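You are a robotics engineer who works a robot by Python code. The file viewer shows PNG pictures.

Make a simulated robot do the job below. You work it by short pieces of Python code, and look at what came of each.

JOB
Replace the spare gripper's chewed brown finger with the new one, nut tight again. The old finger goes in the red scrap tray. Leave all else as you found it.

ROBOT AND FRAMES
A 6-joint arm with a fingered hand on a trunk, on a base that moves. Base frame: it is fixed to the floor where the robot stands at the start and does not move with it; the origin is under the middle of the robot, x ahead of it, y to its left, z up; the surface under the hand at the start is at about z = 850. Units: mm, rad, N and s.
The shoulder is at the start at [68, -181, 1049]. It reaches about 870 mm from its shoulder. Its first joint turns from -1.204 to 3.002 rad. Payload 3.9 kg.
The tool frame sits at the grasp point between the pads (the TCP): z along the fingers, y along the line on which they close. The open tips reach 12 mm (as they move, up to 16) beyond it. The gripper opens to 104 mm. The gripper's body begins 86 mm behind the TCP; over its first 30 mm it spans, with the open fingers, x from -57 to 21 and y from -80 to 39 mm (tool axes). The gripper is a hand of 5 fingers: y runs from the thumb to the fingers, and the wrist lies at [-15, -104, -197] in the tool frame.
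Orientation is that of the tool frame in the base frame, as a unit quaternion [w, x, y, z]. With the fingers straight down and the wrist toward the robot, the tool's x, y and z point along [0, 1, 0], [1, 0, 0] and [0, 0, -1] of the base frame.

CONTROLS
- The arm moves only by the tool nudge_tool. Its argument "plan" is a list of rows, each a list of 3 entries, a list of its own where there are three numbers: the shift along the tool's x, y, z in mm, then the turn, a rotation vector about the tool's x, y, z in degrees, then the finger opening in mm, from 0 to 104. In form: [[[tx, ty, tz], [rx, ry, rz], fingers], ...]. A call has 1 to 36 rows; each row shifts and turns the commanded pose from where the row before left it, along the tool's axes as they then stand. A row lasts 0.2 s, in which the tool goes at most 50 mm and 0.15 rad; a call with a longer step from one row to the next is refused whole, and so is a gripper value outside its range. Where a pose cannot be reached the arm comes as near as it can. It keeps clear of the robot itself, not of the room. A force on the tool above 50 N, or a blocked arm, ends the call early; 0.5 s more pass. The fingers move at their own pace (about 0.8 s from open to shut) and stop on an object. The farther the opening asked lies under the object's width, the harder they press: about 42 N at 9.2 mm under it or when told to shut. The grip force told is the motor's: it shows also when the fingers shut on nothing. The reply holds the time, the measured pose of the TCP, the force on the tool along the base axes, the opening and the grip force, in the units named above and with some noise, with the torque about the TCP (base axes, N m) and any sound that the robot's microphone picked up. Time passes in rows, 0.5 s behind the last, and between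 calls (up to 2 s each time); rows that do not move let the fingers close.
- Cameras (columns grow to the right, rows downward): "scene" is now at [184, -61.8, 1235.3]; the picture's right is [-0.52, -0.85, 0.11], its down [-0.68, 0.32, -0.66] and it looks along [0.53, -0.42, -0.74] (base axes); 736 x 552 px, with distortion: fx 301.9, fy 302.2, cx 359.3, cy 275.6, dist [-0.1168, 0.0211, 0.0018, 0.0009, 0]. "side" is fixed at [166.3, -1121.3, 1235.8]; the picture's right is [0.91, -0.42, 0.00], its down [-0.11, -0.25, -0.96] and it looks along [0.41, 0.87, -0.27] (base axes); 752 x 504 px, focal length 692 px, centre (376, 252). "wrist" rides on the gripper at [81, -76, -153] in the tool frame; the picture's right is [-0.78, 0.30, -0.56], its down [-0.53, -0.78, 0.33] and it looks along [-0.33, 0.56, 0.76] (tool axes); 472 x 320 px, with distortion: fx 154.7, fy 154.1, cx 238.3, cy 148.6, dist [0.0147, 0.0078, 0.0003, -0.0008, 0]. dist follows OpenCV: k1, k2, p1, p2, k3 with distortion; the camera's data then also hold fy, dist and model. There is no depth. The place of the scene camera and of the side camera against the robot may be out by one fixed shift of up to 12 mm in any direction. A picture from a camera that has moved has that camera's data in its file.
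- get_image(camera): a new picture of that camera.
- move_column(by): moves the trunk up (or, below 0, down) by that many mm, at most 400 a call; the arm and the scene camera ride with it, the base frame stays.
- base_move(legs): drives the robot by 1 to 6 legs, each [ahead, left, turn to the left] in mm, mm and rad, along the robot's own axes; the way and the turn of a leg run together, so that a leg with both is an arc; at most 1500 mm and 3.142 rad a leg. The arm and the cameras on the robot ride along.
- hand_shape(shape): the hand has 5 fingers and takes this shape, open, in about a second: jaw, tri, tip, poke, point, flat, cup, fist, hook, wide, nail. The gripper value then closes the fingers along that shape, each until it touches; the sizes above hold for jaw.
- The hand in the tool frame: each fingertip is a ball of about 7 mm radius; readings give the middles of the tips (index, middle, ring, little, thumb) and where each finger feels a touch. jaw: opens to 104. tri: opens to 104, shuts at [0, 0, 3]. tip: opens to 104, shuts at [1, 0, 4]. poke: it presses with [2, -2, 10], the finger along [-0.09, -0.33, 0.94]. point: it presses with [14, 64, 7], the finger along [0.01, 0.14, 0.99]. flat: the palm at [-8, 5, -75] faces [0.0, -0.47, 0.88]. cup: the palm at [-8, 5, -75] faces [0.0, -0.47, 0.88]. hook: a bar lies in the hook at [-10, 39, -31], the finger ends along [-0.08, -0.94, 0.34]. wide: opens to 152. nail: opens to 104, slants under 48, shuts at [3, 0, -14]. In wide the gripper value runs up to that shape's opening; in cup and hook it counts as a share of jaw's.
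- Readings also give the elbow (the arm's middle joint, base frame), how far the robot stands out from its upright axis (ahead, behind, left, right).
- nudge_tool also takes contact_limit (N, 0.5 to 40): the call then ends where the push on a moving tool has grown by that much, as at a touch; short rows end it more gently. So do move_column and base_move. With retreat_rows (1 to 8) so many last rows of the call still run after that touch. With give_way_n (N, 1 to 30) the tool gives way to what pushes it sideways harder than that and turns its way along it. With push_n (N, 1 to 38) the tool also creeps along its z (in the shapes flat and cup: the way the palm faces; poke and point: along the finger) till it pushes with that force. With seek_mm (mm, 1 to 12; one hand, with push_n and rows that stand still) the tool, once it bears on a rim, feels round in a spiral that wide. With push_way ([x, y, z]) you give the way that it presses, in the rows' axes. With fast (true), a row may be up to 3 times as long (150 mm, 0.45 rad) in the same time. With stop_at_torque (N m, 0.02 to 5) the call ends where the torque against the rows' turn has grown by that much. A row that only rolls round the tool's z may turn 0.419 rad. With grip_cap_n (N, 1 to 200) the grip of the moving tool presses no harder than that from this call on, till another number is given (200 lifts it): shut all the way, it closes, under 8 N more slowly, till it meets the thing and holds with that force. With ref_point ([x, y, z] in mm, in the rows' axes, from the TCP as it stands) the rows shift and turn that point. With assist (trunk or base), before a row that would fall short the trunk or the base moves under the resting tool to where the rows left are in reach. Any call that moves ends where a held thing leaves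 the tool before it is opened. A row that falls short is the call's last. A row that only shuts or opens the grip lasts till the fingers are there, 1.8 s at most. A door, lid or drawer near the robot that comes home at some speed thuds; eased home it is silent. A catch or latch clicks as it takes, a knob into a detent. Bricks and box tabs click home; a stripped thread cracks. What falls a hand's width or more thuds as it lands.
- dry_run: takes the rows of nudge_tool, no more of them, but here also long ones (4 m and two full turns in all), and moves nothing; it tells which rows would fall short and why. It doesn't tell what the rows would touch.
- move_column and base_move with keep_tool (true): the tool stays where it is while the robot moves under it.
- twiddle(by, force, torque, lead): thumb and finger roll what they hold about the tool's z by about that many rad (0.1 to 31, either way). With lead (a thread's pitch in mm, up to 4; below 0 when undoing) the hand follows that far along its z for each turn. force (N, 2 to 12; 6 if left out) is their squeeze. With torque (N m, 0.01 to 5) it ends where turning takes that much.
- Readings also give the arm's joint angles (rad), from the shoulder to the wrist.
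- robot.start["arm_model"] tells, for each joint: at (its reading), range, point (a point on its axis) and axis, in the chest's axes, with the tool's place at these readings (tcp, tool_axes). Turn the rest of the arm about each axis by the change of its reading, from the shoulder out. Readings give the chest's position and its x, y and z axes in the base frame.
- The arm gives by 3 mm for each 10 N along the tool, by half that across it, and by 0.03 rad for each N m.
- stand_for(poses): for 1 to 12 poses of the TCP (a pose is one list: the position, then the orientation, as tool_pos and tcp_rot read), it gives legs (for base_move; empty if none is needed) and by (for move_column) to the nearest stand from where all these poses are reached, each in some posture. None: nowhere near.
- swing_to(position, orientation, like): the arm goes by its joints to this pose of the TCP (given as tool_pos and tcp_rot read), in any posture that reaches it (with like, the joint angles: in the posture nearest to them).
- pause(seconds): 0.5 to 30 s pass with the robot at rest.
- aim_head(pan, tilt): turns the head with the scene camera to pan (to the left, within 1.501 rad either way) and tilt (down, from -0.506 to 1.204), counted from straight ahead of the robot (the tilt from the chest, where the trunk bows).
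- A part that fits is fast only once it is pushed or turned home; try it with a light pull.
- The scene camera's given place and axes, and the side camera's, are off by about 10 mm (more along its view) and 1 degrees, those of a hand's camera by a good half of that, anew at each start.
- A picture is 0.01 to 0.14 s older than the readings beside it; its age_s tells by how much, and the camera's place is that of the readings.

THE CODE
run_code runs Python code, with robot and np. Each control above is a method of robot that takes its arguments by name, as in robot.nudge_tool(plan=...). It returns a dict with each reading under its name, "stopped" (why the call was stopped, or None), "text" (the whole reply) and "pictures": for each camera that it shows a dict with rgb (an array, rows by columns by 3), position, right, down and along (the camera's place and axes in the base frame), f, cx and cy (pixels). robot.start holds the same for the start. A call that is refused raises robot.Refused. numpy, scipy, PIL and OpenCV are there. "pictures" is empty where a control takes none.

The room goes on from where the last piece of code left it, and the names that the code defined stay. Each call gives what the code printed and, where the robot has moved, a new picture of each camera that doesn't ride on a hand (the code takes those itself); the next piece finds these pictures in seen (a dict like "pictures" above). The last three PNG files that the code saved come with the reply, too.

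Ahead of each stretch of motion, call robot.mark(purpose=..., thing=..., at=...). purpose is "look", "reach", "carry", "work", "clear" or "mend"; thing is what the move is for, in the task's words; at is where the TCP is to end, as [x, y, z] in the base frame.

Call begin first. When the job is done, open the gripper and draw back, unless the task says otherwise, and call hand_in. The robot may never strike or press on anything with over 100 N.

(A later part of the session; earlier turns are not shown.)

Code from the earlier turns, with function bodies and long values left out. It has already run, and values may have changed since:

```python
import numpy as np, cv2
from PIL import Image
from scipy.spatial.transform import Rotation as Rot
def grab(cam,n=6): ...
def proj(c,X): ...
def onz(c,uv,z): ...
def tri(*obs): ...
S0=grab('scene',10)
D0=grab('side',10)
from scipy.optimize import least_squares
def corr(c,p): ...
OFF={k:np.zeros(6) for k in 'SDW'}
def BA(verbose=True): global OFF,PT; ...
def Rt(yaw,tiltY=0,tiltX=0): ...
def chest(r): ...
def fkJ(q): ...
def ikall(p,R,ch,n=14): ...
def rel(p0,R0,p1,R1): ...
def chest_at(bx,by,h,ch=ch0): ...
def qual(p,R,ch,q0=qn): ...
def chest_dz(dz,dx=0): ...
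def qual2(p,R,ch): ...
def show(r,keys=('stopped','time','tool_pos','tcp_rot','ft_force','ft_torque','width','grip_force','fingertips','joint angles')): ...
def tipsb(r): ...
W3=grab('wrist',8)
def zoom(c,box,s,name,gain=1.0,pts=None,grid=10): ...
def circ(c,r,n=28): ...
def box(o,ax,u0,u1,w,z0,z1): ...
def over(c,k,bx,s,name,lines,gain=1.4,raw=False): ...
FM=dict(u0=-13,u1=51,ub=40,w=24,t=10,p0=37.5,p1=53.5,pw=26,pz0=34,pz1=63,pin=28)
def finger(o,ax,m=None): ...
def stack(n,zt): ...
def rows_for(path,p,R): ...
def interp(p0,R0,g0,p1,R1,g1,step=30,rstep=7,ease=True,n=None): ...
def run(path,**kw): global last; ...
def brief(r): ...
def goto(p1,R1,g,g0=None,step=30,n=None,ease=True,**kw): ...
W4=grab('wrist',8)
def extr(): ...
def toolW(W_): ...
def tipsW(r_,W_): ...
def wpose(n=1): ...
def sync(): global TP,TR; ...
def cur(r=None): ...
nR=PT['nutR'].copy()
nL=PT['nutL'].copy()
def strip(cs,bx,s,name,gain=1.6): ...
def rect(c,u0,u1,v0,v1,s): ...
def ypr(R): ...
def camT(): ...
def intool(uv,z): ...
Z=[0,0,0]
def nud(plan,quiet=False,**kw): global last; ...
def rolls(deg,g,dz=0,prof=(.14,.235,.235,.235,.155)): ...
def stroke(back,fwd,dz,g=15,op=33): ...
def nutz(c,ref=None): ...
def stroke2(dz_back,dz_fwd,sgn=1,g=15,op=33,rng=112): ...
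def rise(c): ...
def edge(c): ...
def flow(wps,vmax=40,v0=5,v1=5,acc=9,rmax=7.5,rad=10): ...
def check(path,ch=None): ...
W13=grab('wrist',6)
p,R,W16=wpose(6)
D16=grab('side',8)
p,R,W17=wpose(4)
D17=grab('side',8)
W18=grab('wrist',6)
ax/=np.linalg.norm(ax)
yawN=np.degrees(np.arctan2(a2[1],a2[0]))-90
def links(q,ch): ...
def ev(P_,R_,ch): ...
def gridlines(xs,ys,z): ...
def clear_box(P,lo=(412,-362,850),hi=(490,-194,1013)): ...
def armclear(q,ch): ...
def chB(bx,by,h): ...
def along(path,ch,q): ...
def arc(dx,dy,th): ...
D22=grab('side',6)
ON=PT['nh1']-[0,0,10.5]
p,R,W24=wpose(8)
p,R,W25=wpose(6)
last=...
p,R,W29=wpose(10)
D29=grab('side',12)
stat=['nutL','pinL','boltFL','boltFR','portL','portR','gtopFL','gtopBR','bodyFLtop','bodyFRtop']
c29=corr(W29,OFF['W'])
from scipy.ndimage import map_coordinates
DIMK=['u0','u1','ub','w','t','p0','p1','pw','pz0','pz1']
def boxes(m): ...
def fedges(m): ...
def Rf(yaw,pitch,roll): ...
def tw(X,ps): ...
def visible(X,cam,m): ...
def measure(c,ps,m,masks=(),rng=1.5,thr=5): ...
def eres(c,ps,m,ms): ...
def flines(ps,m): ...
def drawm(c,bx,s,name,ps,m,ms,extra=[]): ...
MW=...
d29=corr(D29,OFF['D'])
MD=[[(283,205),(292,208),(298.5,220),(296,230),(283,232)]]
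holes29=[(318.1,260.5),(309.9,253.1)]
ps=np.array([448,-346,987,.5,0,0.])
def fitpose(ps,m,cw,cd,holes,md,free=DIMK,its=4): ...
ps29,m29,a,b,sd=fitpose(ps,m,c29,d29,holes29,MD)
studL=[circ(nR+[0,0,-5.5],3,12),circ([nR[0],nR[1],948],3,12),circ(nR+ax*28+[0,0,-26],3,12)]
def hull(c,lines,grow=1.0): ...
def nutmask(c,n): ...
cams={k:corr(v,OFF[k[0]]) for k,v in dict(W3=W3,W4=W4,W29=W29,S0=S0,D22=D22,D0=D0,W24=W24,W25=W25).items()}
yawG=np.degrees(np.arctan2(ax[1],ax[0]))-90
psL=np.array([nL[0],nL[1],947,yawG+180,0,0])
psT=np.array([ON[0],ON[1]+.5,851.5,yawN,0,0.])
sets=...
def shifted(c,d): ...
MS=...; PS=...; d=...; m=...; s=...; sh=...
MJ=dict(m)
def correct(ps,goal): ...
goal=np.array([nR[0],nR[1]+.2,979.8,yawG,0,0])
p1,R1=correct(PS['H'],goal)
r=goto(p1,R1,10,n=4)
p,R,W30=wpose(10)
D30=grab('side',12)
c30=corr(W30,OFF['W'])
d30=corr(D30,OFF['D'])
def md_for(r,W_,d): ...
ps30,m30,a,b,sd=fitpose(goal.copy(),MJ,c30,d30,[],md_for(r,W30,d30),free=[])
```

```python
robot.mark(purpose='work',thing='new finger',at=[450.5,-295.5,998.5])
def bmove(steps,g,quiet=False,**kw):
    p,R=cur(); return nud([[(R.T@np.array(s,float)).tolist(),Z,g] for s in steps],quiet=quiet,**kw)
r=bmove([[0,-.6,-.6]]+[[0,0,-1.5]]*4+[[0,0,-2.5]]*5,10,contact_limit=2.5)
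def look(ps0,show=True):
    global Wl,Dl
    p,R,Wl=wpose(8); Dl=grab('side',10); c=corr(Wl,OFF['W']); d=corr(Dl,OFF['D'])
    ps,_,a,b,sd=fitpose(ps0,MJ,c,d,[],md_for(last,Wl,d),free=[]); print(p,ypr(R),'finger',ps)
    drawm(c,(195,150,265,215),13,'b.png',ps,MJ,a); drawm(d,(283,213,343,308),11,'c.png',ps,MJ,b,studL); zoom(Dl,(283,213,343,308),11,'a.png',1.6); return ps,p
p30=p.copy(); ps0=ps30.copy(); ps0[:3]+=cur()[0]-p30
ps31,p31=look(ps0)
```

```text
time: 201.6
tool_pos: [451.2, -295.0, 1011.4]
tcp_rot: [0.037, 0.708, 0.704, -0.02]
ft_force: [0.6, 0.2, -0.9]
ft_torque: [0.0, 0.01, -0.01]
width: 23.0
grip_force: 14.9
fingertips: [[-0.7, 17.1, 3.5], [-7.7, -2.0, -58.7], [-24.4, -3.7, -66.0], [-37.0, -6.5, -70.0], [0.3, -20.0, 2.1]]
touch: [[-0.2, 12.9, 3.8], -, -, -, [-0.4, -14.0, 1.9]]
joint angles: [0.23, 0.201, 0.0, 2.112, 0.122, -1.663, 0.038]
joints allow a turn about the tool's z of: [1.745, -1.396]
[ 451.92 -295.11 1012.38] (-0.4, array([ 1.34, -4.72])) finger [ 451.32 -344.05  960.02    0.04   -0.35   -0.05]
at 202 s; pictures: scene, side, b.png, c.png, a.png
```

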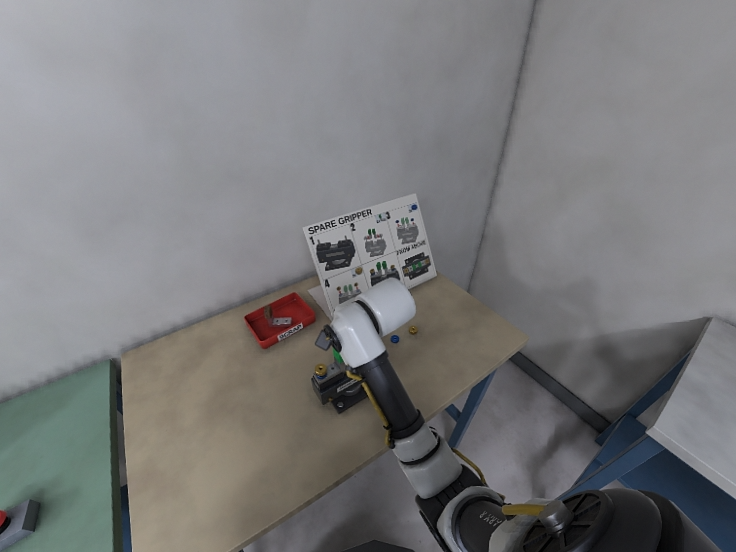

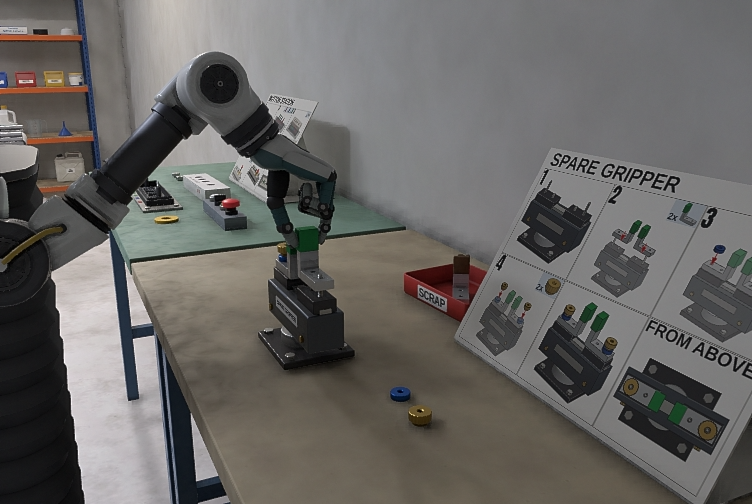

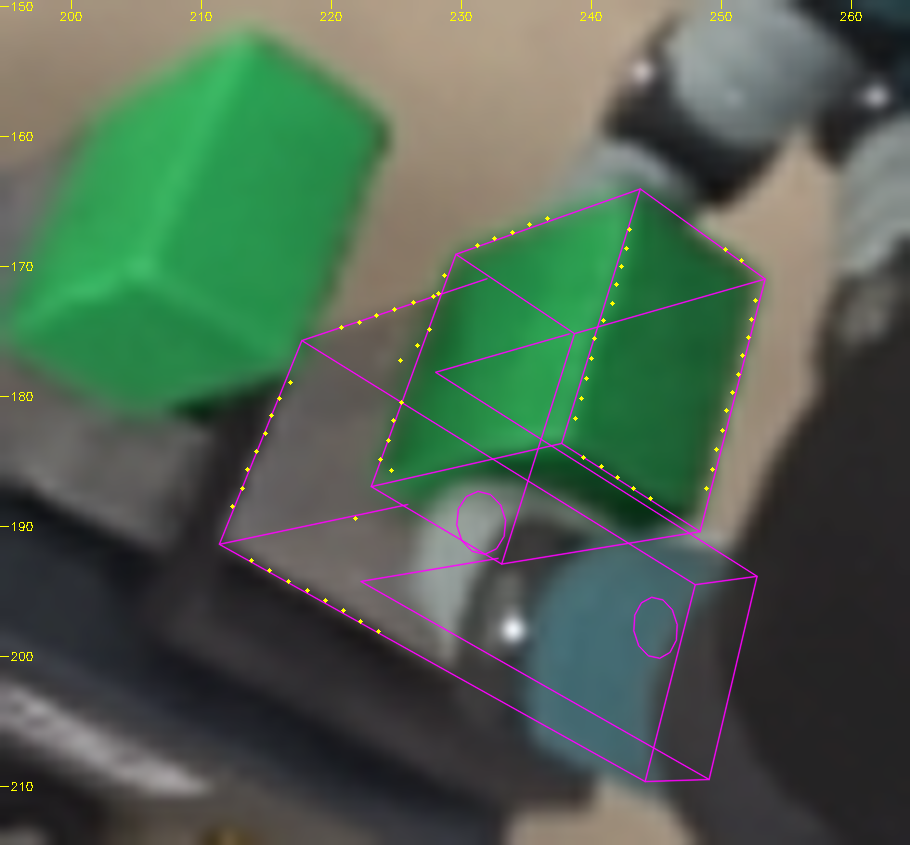

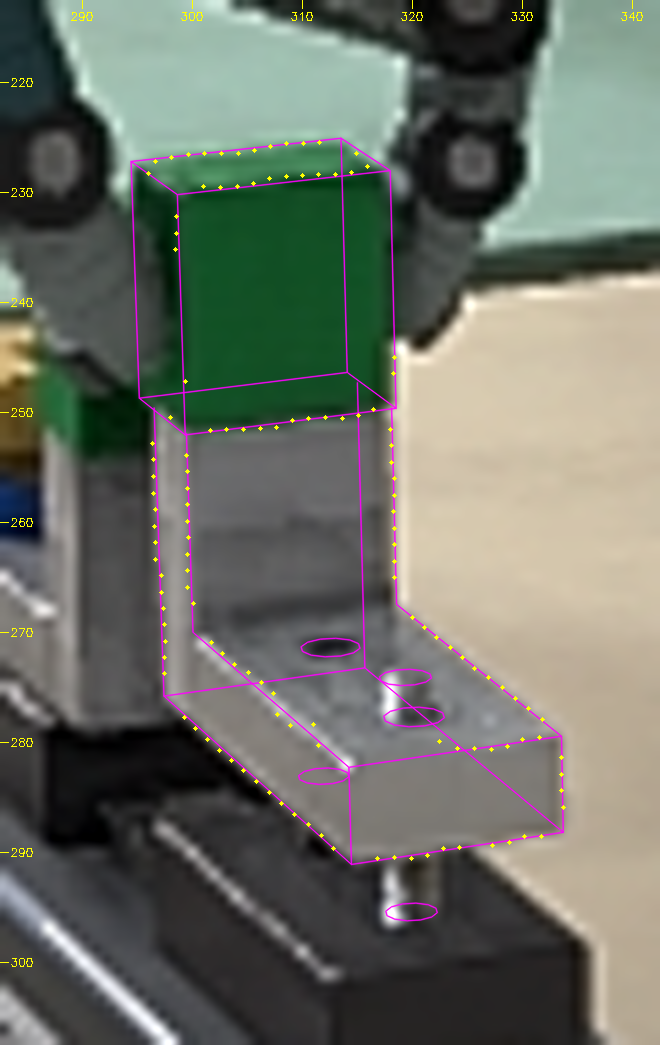

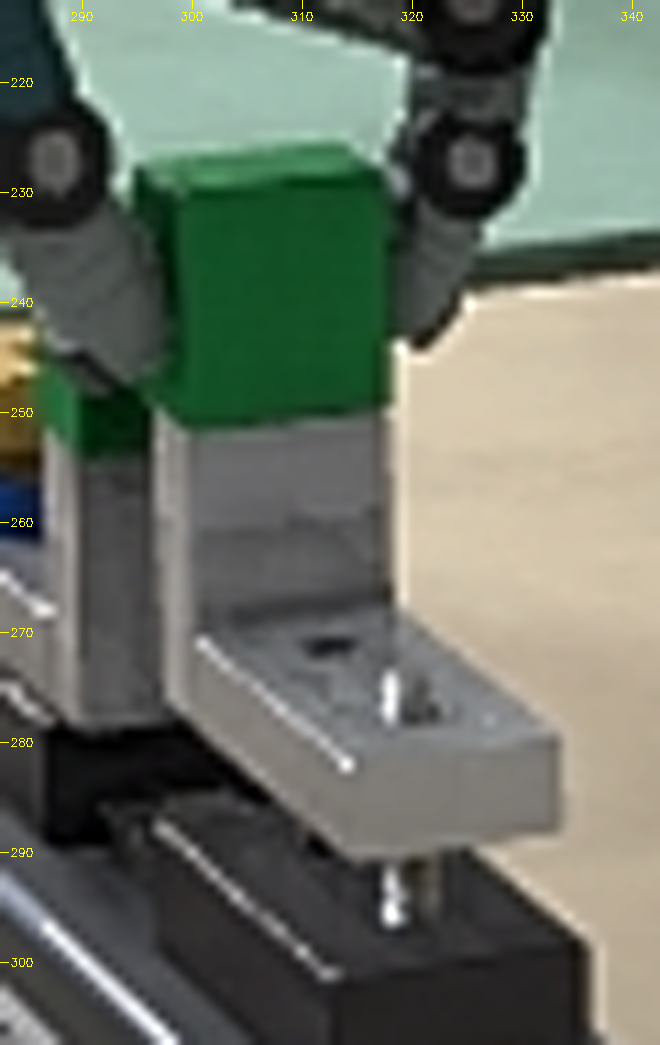

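```python
r=bmove([[-1.1,0,-1]]+[[0,0,-1.5]]*4+[[0,0,-2]]*5,10,contact_limit=4)
ps0=ps31.copy(); ps0[:3]+=cur()[0]-p31
ps32,p32=look(ps0)
```

```text
time: 204.2
tool_pos: [450.4, -293.9, 998.1]
tcp_rot: [0.037, 0.708, 0.704, -0.02]
ft_force: [0.0, -0.4, -0.4]
ft_torque: [0.0, -0.01, 0.05]
width: 21.8
grip_force: 14.9
fingertips: [[-0.1, 18.9, 4.1], [-7.7, -2.0, -58.7], [-24.4, -3.7, -66.0], [-37.0, -6.5, -70.0], [-0.3, -17.9, 2.8]]
touch: [[0.1, 14.5, 3.6], -, -, -, [-0.3, -13.0, 1.9]]
joint angles: [0.204, 0.197, 0.0, 2.098, 0.115, -1.623, 0.037]
joints allow a turn about the tool's z of: [1.745, -1.396]
stopped in row 10: the force on the tool changed by as much as was asked; the commanded pose now lies on the row's line, as far along as the tool got
[ 449.34 -296.46  999.92] (-0.3, array([ 1.41, -4.75])) finger [ 449.26 -345.43  947.69   -0.46   -0.14   -0.13]
at 204 s; pictures: scene, side, b.png, c.png, a.png
```

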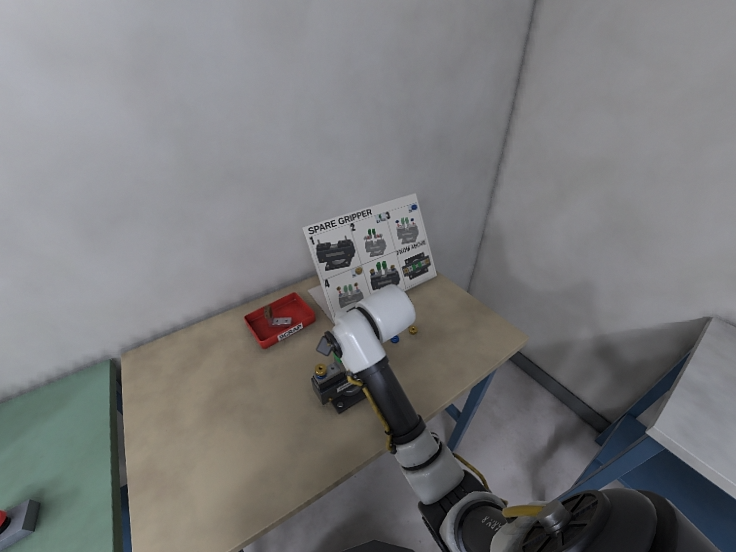

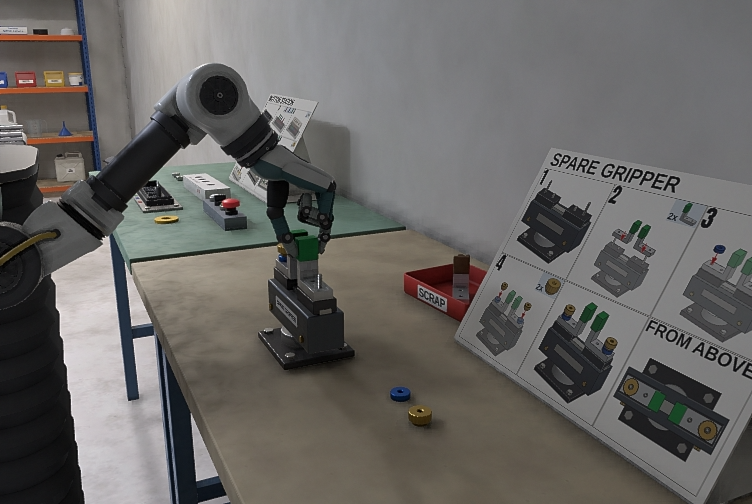

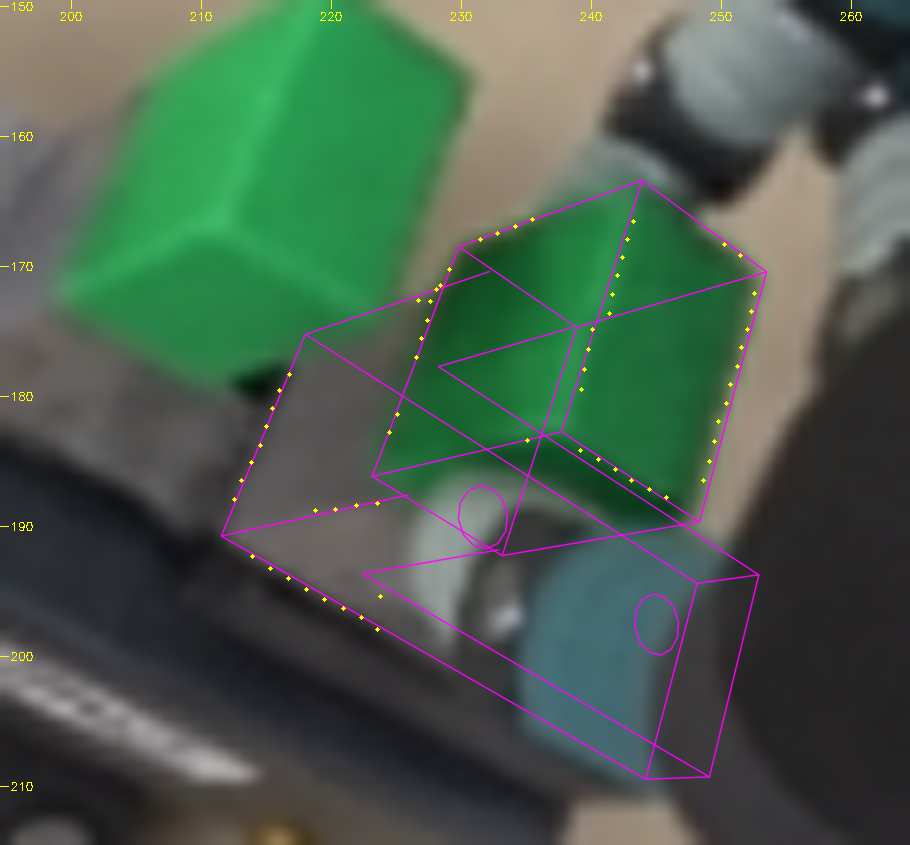

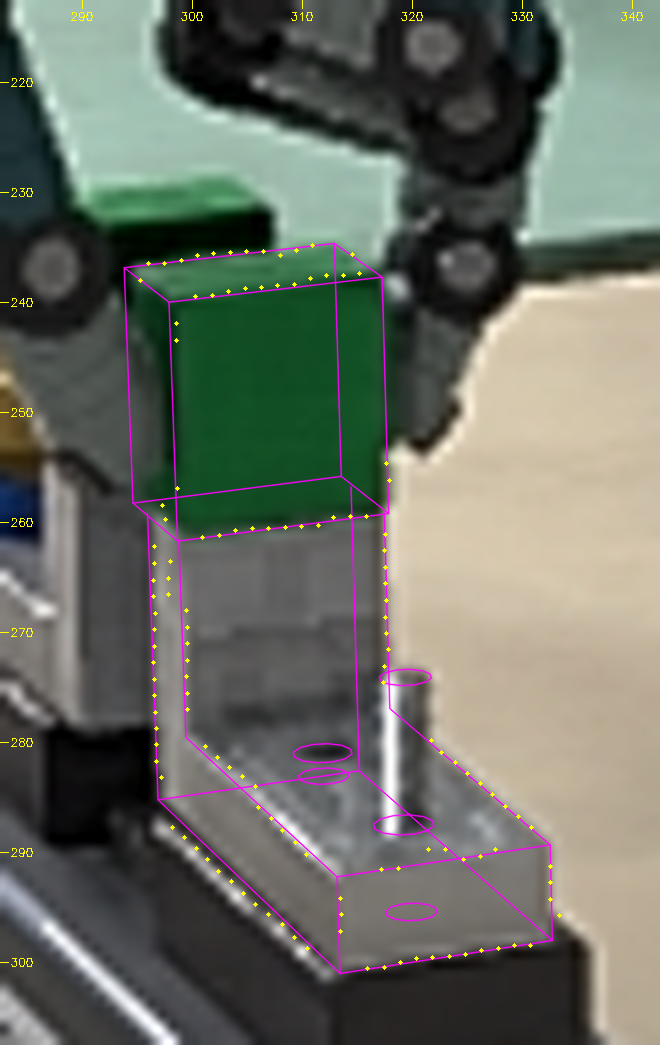

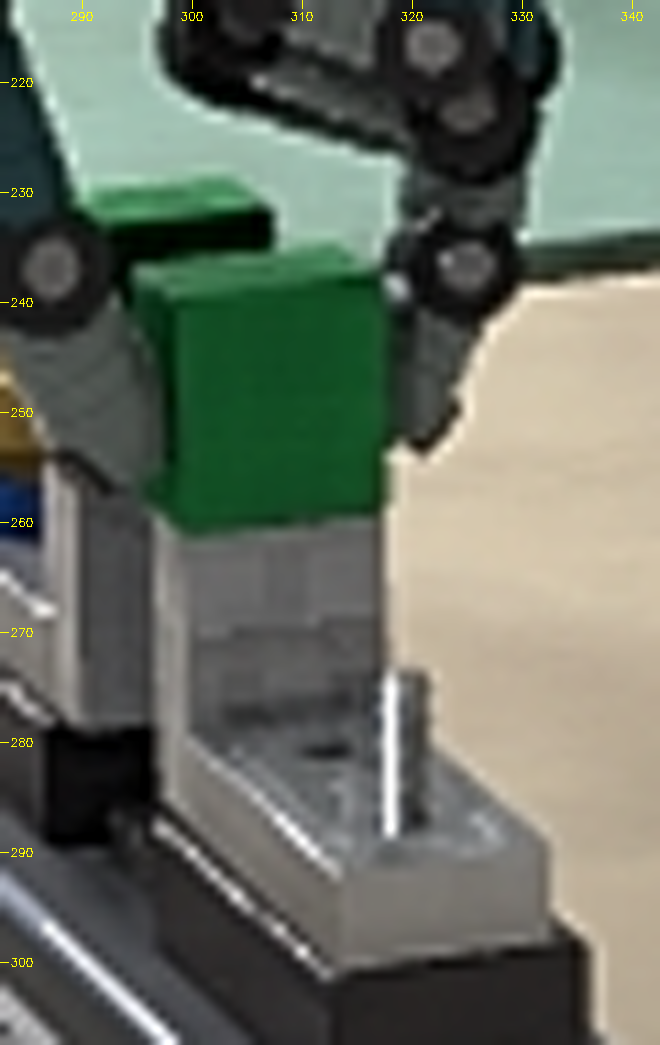

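```python
cD=corr(D0,OFF['D'])
sp_xy=onz(cD,(399.7,390.7),859.5); nt_xy=onz(cD,(419.6,410.2),866.5); print(sp_xy,nt_xy)
zoom(W18,(220,160,256,196),20,'a.png',2.2,pts=proj(corr(W18,OFF['W']),[sp_xy]),grid=5)
zoom(W13,(220,160,256,196),20,'b.png',1.8,pts=proj(corr(W13,OFF['W']),[nt_xy]),grid=5)
print(toolW(W18)[0],toolW(W13)[0],tri((cD,(399.7,390.7)),(corr(W18,OFF['W']),(237,178.5))),tri((cD,(419.6,410.2)),(corr(W13,OFF['W']),(237.5,179))))
```

```text
[ 503.83 -464.47  859.5 ] [ 497.16 -526.18  866.5 ]
[ 504.84 -465.38  864.28] [ 498.44 -524.99  866.98] (array([ 504.03, -465.5 ,  860.47]), [0.8, 0.8]) (array([ 497.24, -525.67,  866.06]), [0.2, 0.2])
at 204 s; pictures: a.png, b.png
```

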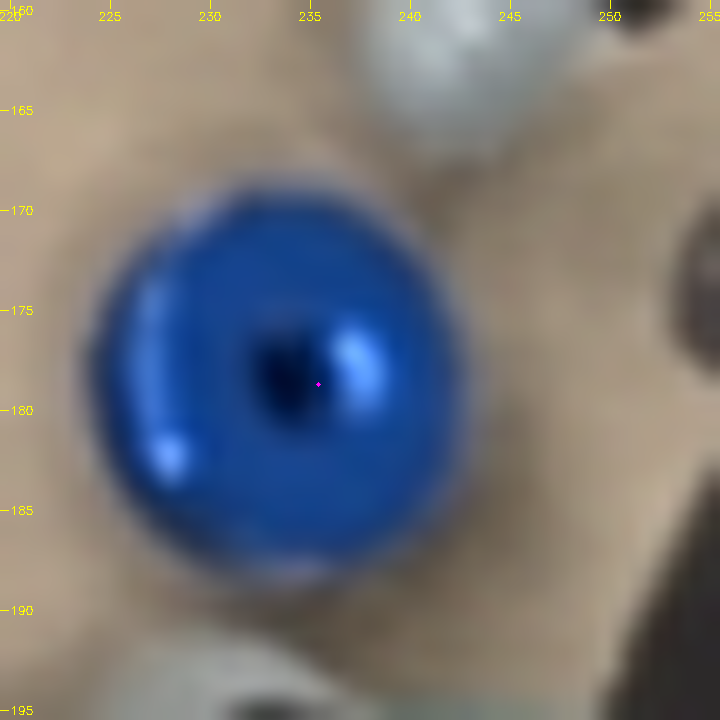

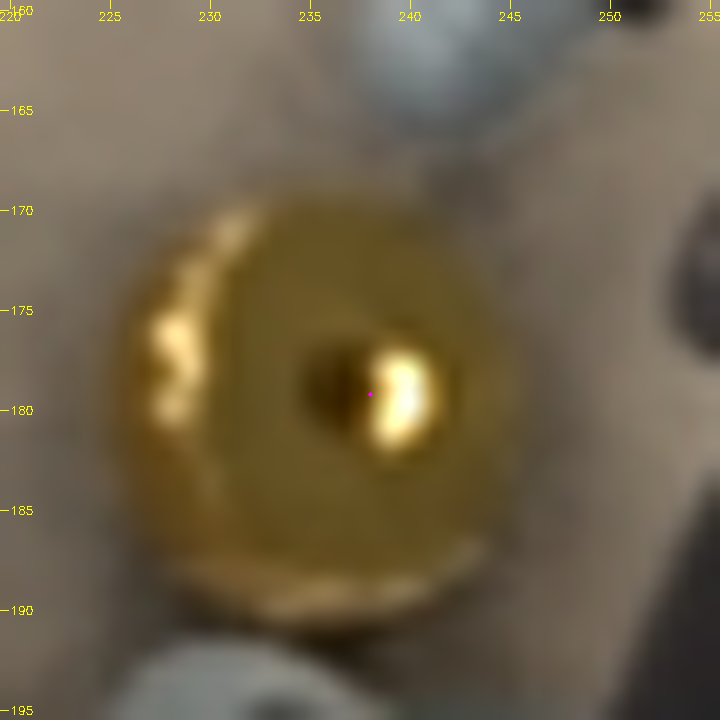

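```python
robot.mark(purpose='clear',thing='new finger',at=[450,-320,1030])
r=nud([[Z,Z,42]],quiet=True)
SPk=np.array([504.6,-464.4,863.3]); RS=Rt(6)
robot.mark(purpose='reach',thing='blue spacer',at=SPk.tolist())
p,R=cur()
path=flow([(p,R,42),(p+[0,-8,32],R,42),([470,-410,1005],Rt(4),38),(SPk+[0,0,50],RS,36),(SPk+[0,0,6],RS,36)],v0=6,v1=4,acc=8,rad=8)
print(along(path,chest(last),np.array(last['joint angles']))[0])
r=run(path); p,R,W33=wpose(6); D33=grab('side',10); print(p,ypr(R))
L=[circ([504.2,-464.2,859.3],12),circ([504.2,-464.2,851.3],12)]+[circ(t,1,6) for t in tipsW(r,W33)]
over(W33,'W',(210,145,270,210),12,'a.png',L,1.6); over(D33,'D',(370,360,435,415),14,'b.png',L,1.6)
```

```text
205.7 None [450.1, -295.5, 998.4] -0.3 F [0.0, 0.6, -0.6] [0.06, 0.15, 0.21] T [-0.01, 0.02, 0.0] w 41.8 0.1 []
[ 0.02 61.13  0.32 -3.79]
time: 208.7
tool_pos: [505.5, -464.6, 866.4]
tcp_rot: [0.0, 0.671, 0.742, 0.0]
ft_force: [0.3, -0.2, 0.0]
ft_torque: [0.0, -0.03, 0.02]
width: 35.2
grip_force: 0.0
fingertips: [[0.2, 24.8, 3.9], [-8.2, -3.9, -46.9], [-25.2, -7.2, -56.4], [-37.3, -8.4, -61.7], [-0.5, -26.9, 2.7]]
joint angles: [0.325, 0.574, 0.0, 1.319, 0.717, -1.054, -0.291]
joints allow a turn about the tool's z of: [2.269, -0.698]
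[ 504.86 -465.32  868.18] (5.7, array([-0.05, -0.  ]))
at 209 s; pictures: scene, side, a.png, b.png
```

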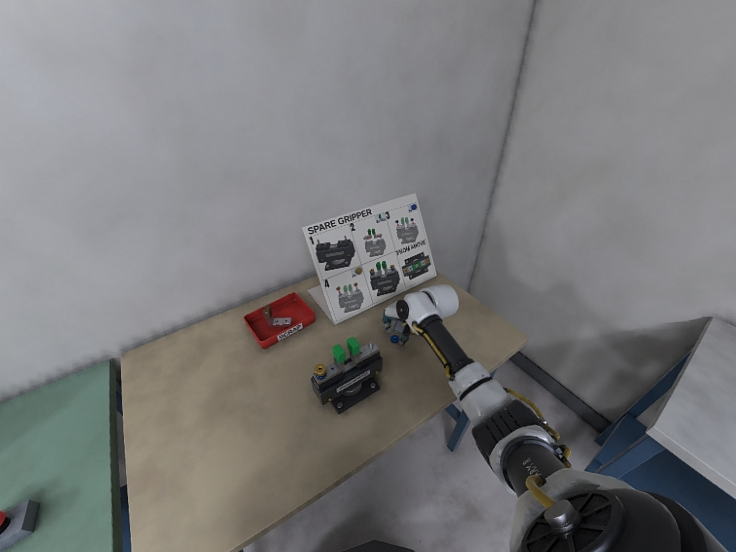

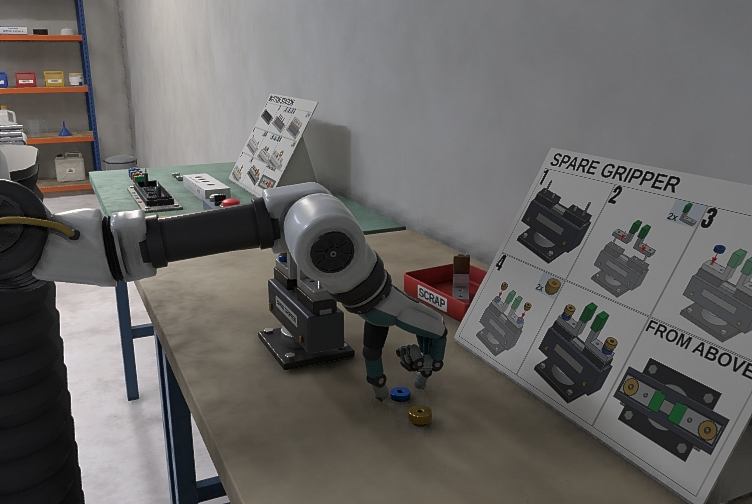

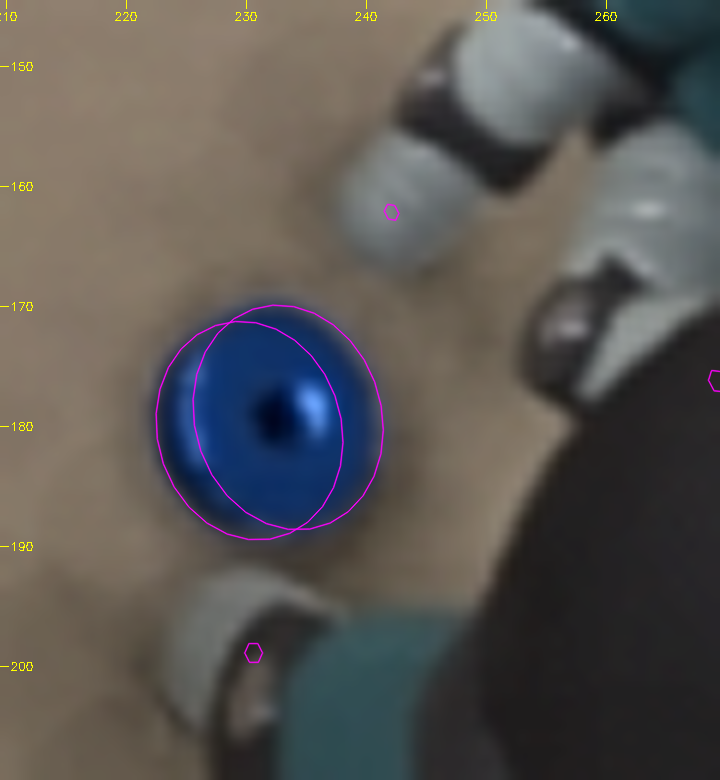

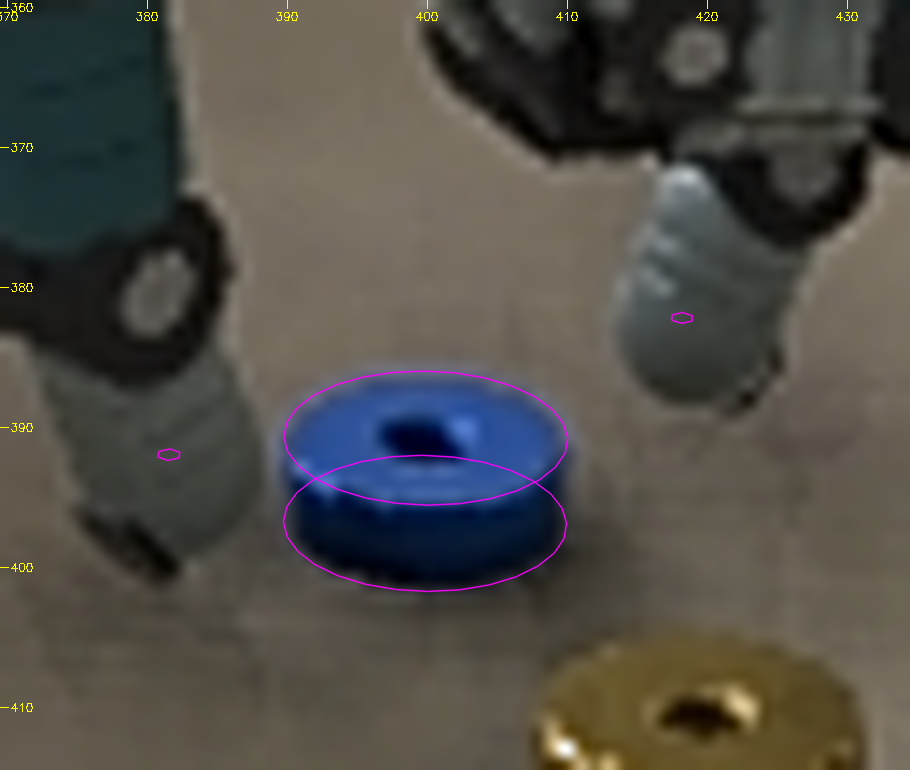

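```python
r=bmove([[0,1.3,-1.5]]+[[0,0,-1.5]]*5,36,contact_limit=2.0)
print(cur()[0])
r=nud([[Z,Z,14],[Z,Z,14],[Z,Z,14]],grip_cap_n=7); p,R,W34=wpose(6); D34=grab('side',10); print(p,ypr(R))
strip([D17,D34],(375,365,430,412),10,'b.png',1.8); strip([W17,W34],(215,150,265,205),11,'a.png',1.8)
```

```text
time: 210.4
tool_pos: [505.8, -463.4, 862.9]
tcp_rot: [0.0, 0.671, 0.742, 0.0]
ft_force: [-0.1, 0.1, 0.5]
ft_torque: [0.0, 0.01, -0.02]
width: 35.5
grip_force: 0.0
fingertips: [[0.2, 24.8, 3.9], [-8.2, -3.9, -46.9], [-25.2, -7.2, -56.4], [-37.3, -8.4, -61.7], [-0.5, -26.9, 2.7]]
joint angles: [0.323, 0.567, 0.0, 1.314, 0.712, -1.047, -0.293]
joints allow a turn about the tool's z of: [2.094, -0.698]
stopped in row 6: the force on the tool changed by as much as was asked; the commanded pose now lies on the row's line, as far along as the tool got
[ 505.41 -463.44  863.94]
time: 211.8
tool_pos: [505.7, -463.1, 863.4]
tcp_rot: [0.0, 0.671, 0.742, 0.0]
ft_force: [0.0, -0.5, -0.2]
mean force: [-0.13, 0.3, 0.45]
ft_torque: [0.0, 0.03, 0.01]
width: 20.9
grip_force: 6.7
fingertips: [[-0.2, 15.5, 3.0], [-7.8, -3.9, -51.8], [-24.7, -7.5, -60.4], [-35.2, -8.1, -67.3], [0.7, -16.3, 1.3]]
touch: [[1.2, 11.3, 6.0], -, -, -, [-0.5, -10.6, 6.3]]
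joint angles: [0.323, 0.567, 0.0, 1.314, 0.712, -1.049, -0.291]
joints allow a turn about the tool's z of: [2.094, -0.698]
[ 505.28 -463.19  864.51] (5.6, array([-0.1 , -0.08]))
at 212 s; pictures: scene, side, b.png, a.png
```

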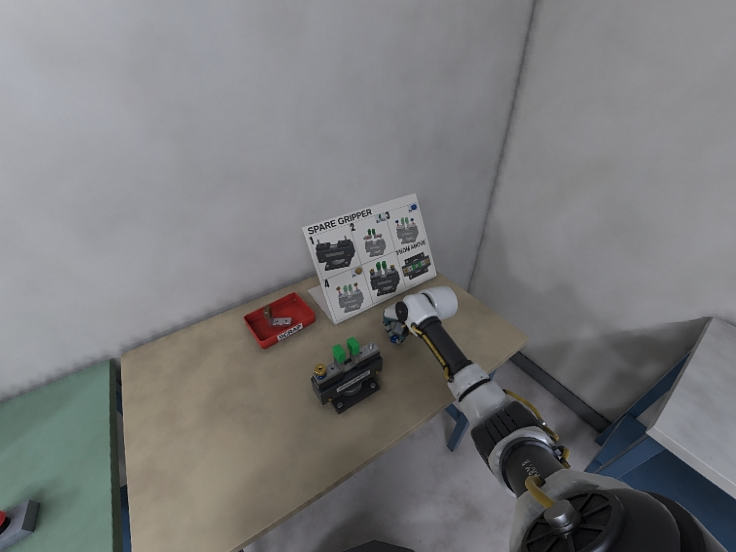

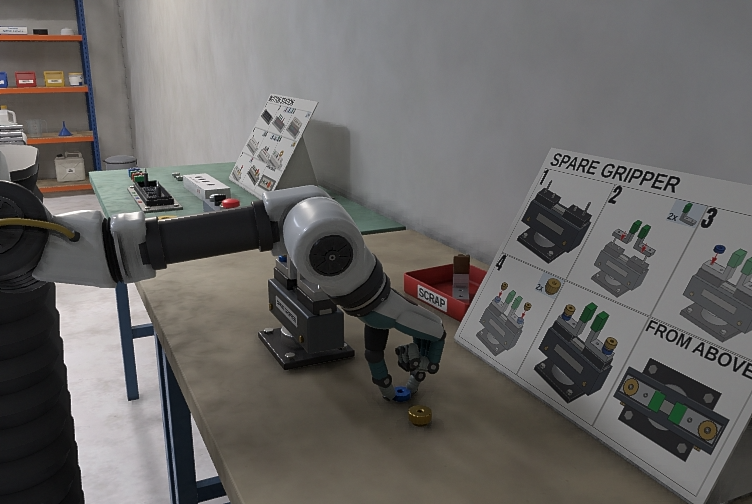

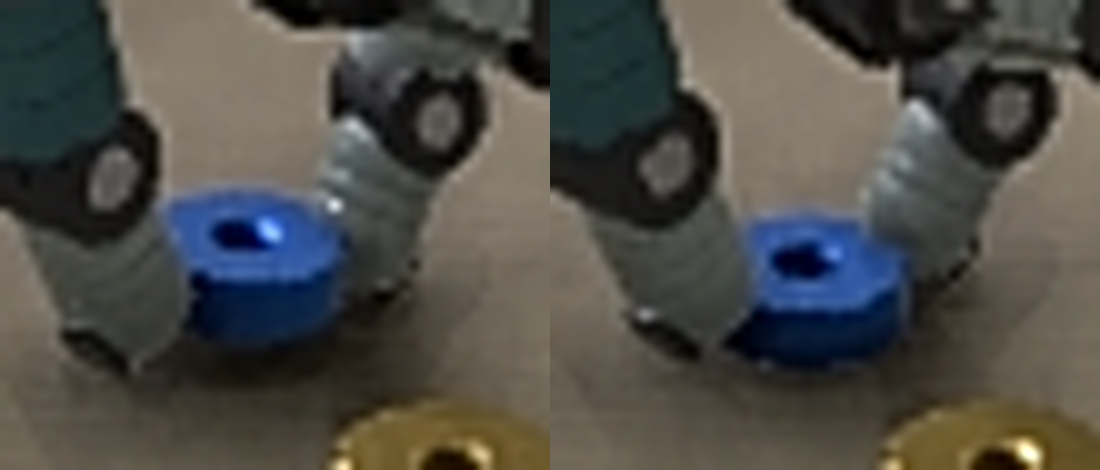

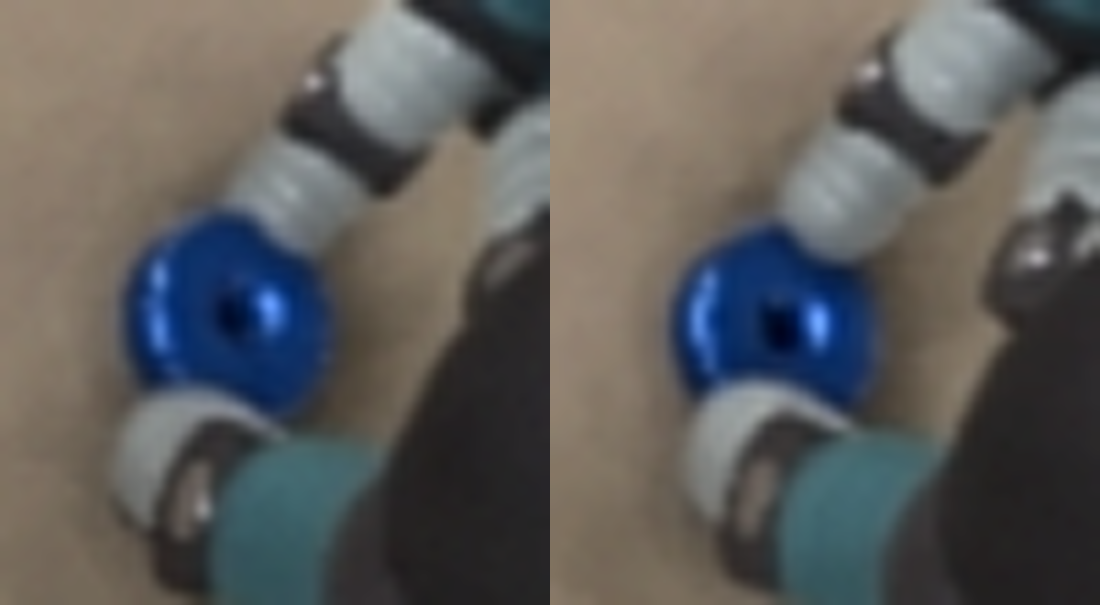

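```python
robot.mark(purpose='mend',thing='blue spacer',at=[504.8,-464,862])
r=nud([[[-.6,0,0],Z,29],[Z,Z,29],[Z,Z,29],[Z,Z,14],[Z,Z,14],[Z,Z,14]],grip_cap_n=6,push_n=3.5); p,R,W35=wpose(6); D35=grab('side',10); print(p,ypr(R))
strip([D34,D35],(375,365,430,412),10,'b.png',1.8); strip([W34,W35],(215,150,265,205),11,'a.png',1.8)
```

```text
time: 214.3
tool_pos: [506.2, -463.6, 862.8]
tcp_rot: [0.001, 0.672, 0.741, 0.001]
ft_force: [0.5, -0.2, 3.1]
mean force: [0.57, 0.19, 3.18]
ft_torque: [0.05, -0.04, 0.01]
width: 18.4
grip_force: 6.5
fingertips: [[0.7, 15.6, 4.1], [-8.1, -3.6, -53.3], [-23.7, -7.2, -59.9], [-35.5, -6.4, -65.9], [-0.6, -16.2, 2.6]]
touch: [[1.7, 13.0, 7.0], -, -, -, [0.1, -11.1, 5.0]]
joint angles: [0.323, 0.567, 0.0, 1.311, 0.714, -1.042, -0.297]
joints allow a turn about the tool's z of: [2.094, -0.698]
[ 505.62 -463.49  862.27] (5.7, array([0.16, 0.  ]))
at 214 s; pictures: scene, side, b.png, a.png
```

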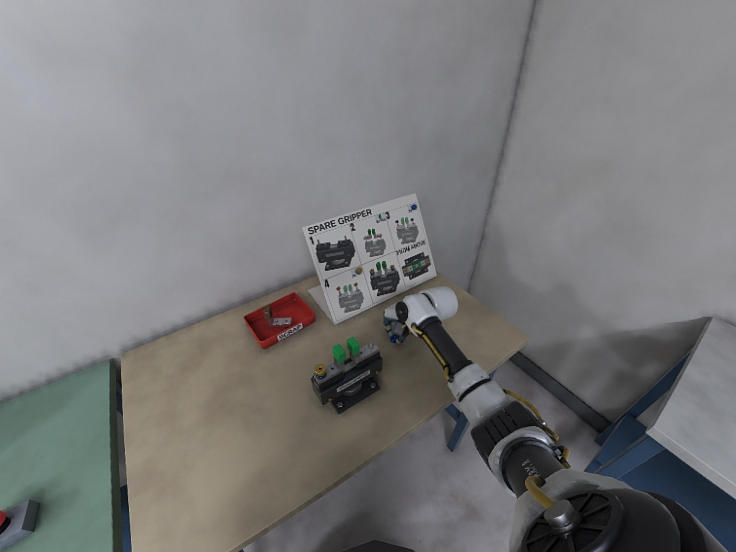

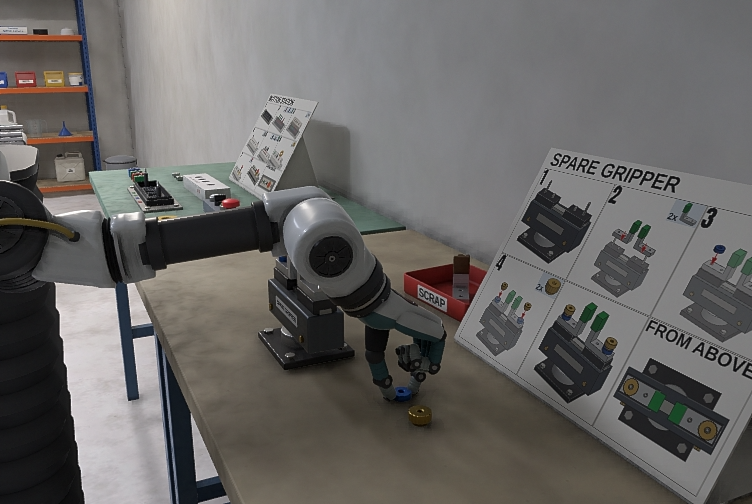

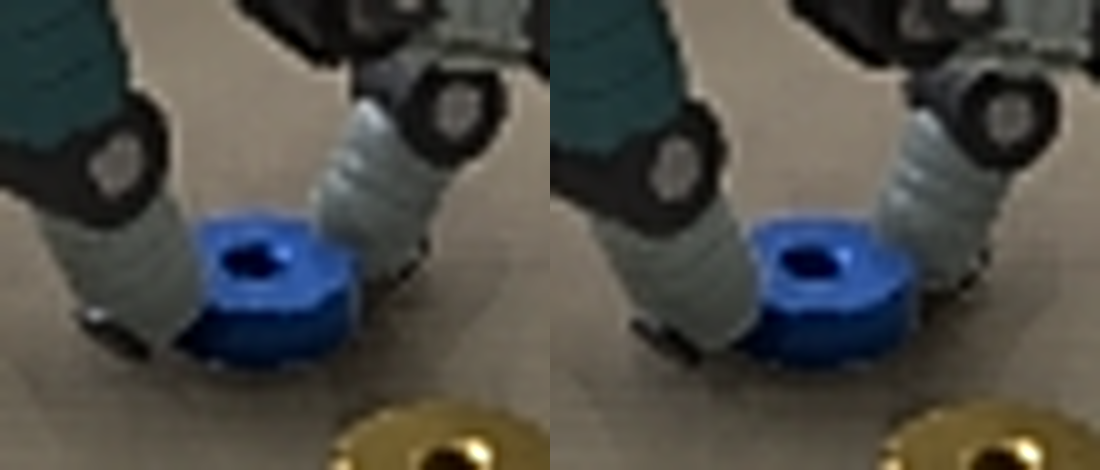

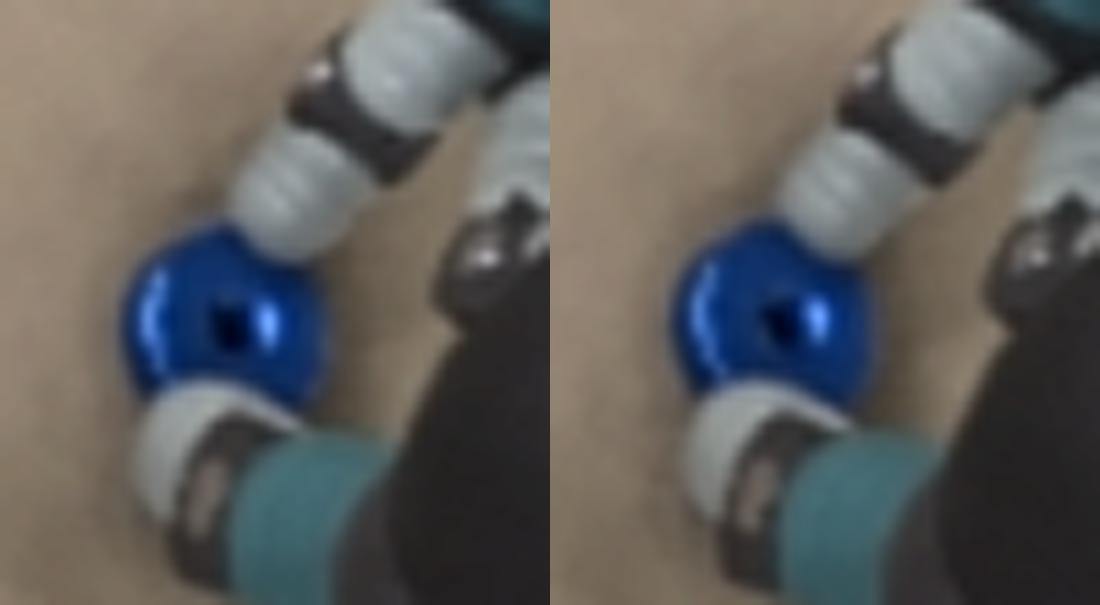

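```python
robot.mark(purpose='carry',thing='blue spacer',at=[450.5,-344,969])
r=nud([[[0,0,-2],Z,14],[[0,0,-3],Z,14],[[0,0,-4],Z,14]]); p,R,W36=wpose(6); D36=grab('side',10); print(p,ypr(R))
strip([D16,D36],(375,360,430,412),10,'b.png',1.8); strip([W16,W36],(215,150,265,205),11,'a.png',1.8)
```

```text
time: 215.4
tool_pos: [506.1, -463.2, 868.9]
tcp_rot: [0.0, 0.672, 0.741, 0.002]
ft_force: [0.1, 0.0, 0.4]
ft_torque: [0.03, 0.0, -0.01]
width: 15.7
grip_force: 6.3
fingertips: [[0.5, 12.0, 3.2], [-8.4, -2.9, -58.3], [-25.3, -5.0, -65.3], [-36.6, -6.5, -71.2], [0.4, -13.4, 2.3]]
touch: [[0.7, 7.2, 5.6], -, -, -, [-4.9, -14.3, 10.5]]
joint angles: [0.319, 0.576, 0.0, 1.335, 0.716, -1.058, -0.281]
joints allow a turn about the tool's z of: [2.269, -0.873]
[ 505.01 -463.49  870.31] (5.6, array([0.22, 0.04]))
at 215 s; pictures: scene, side, b.png, a.png
```

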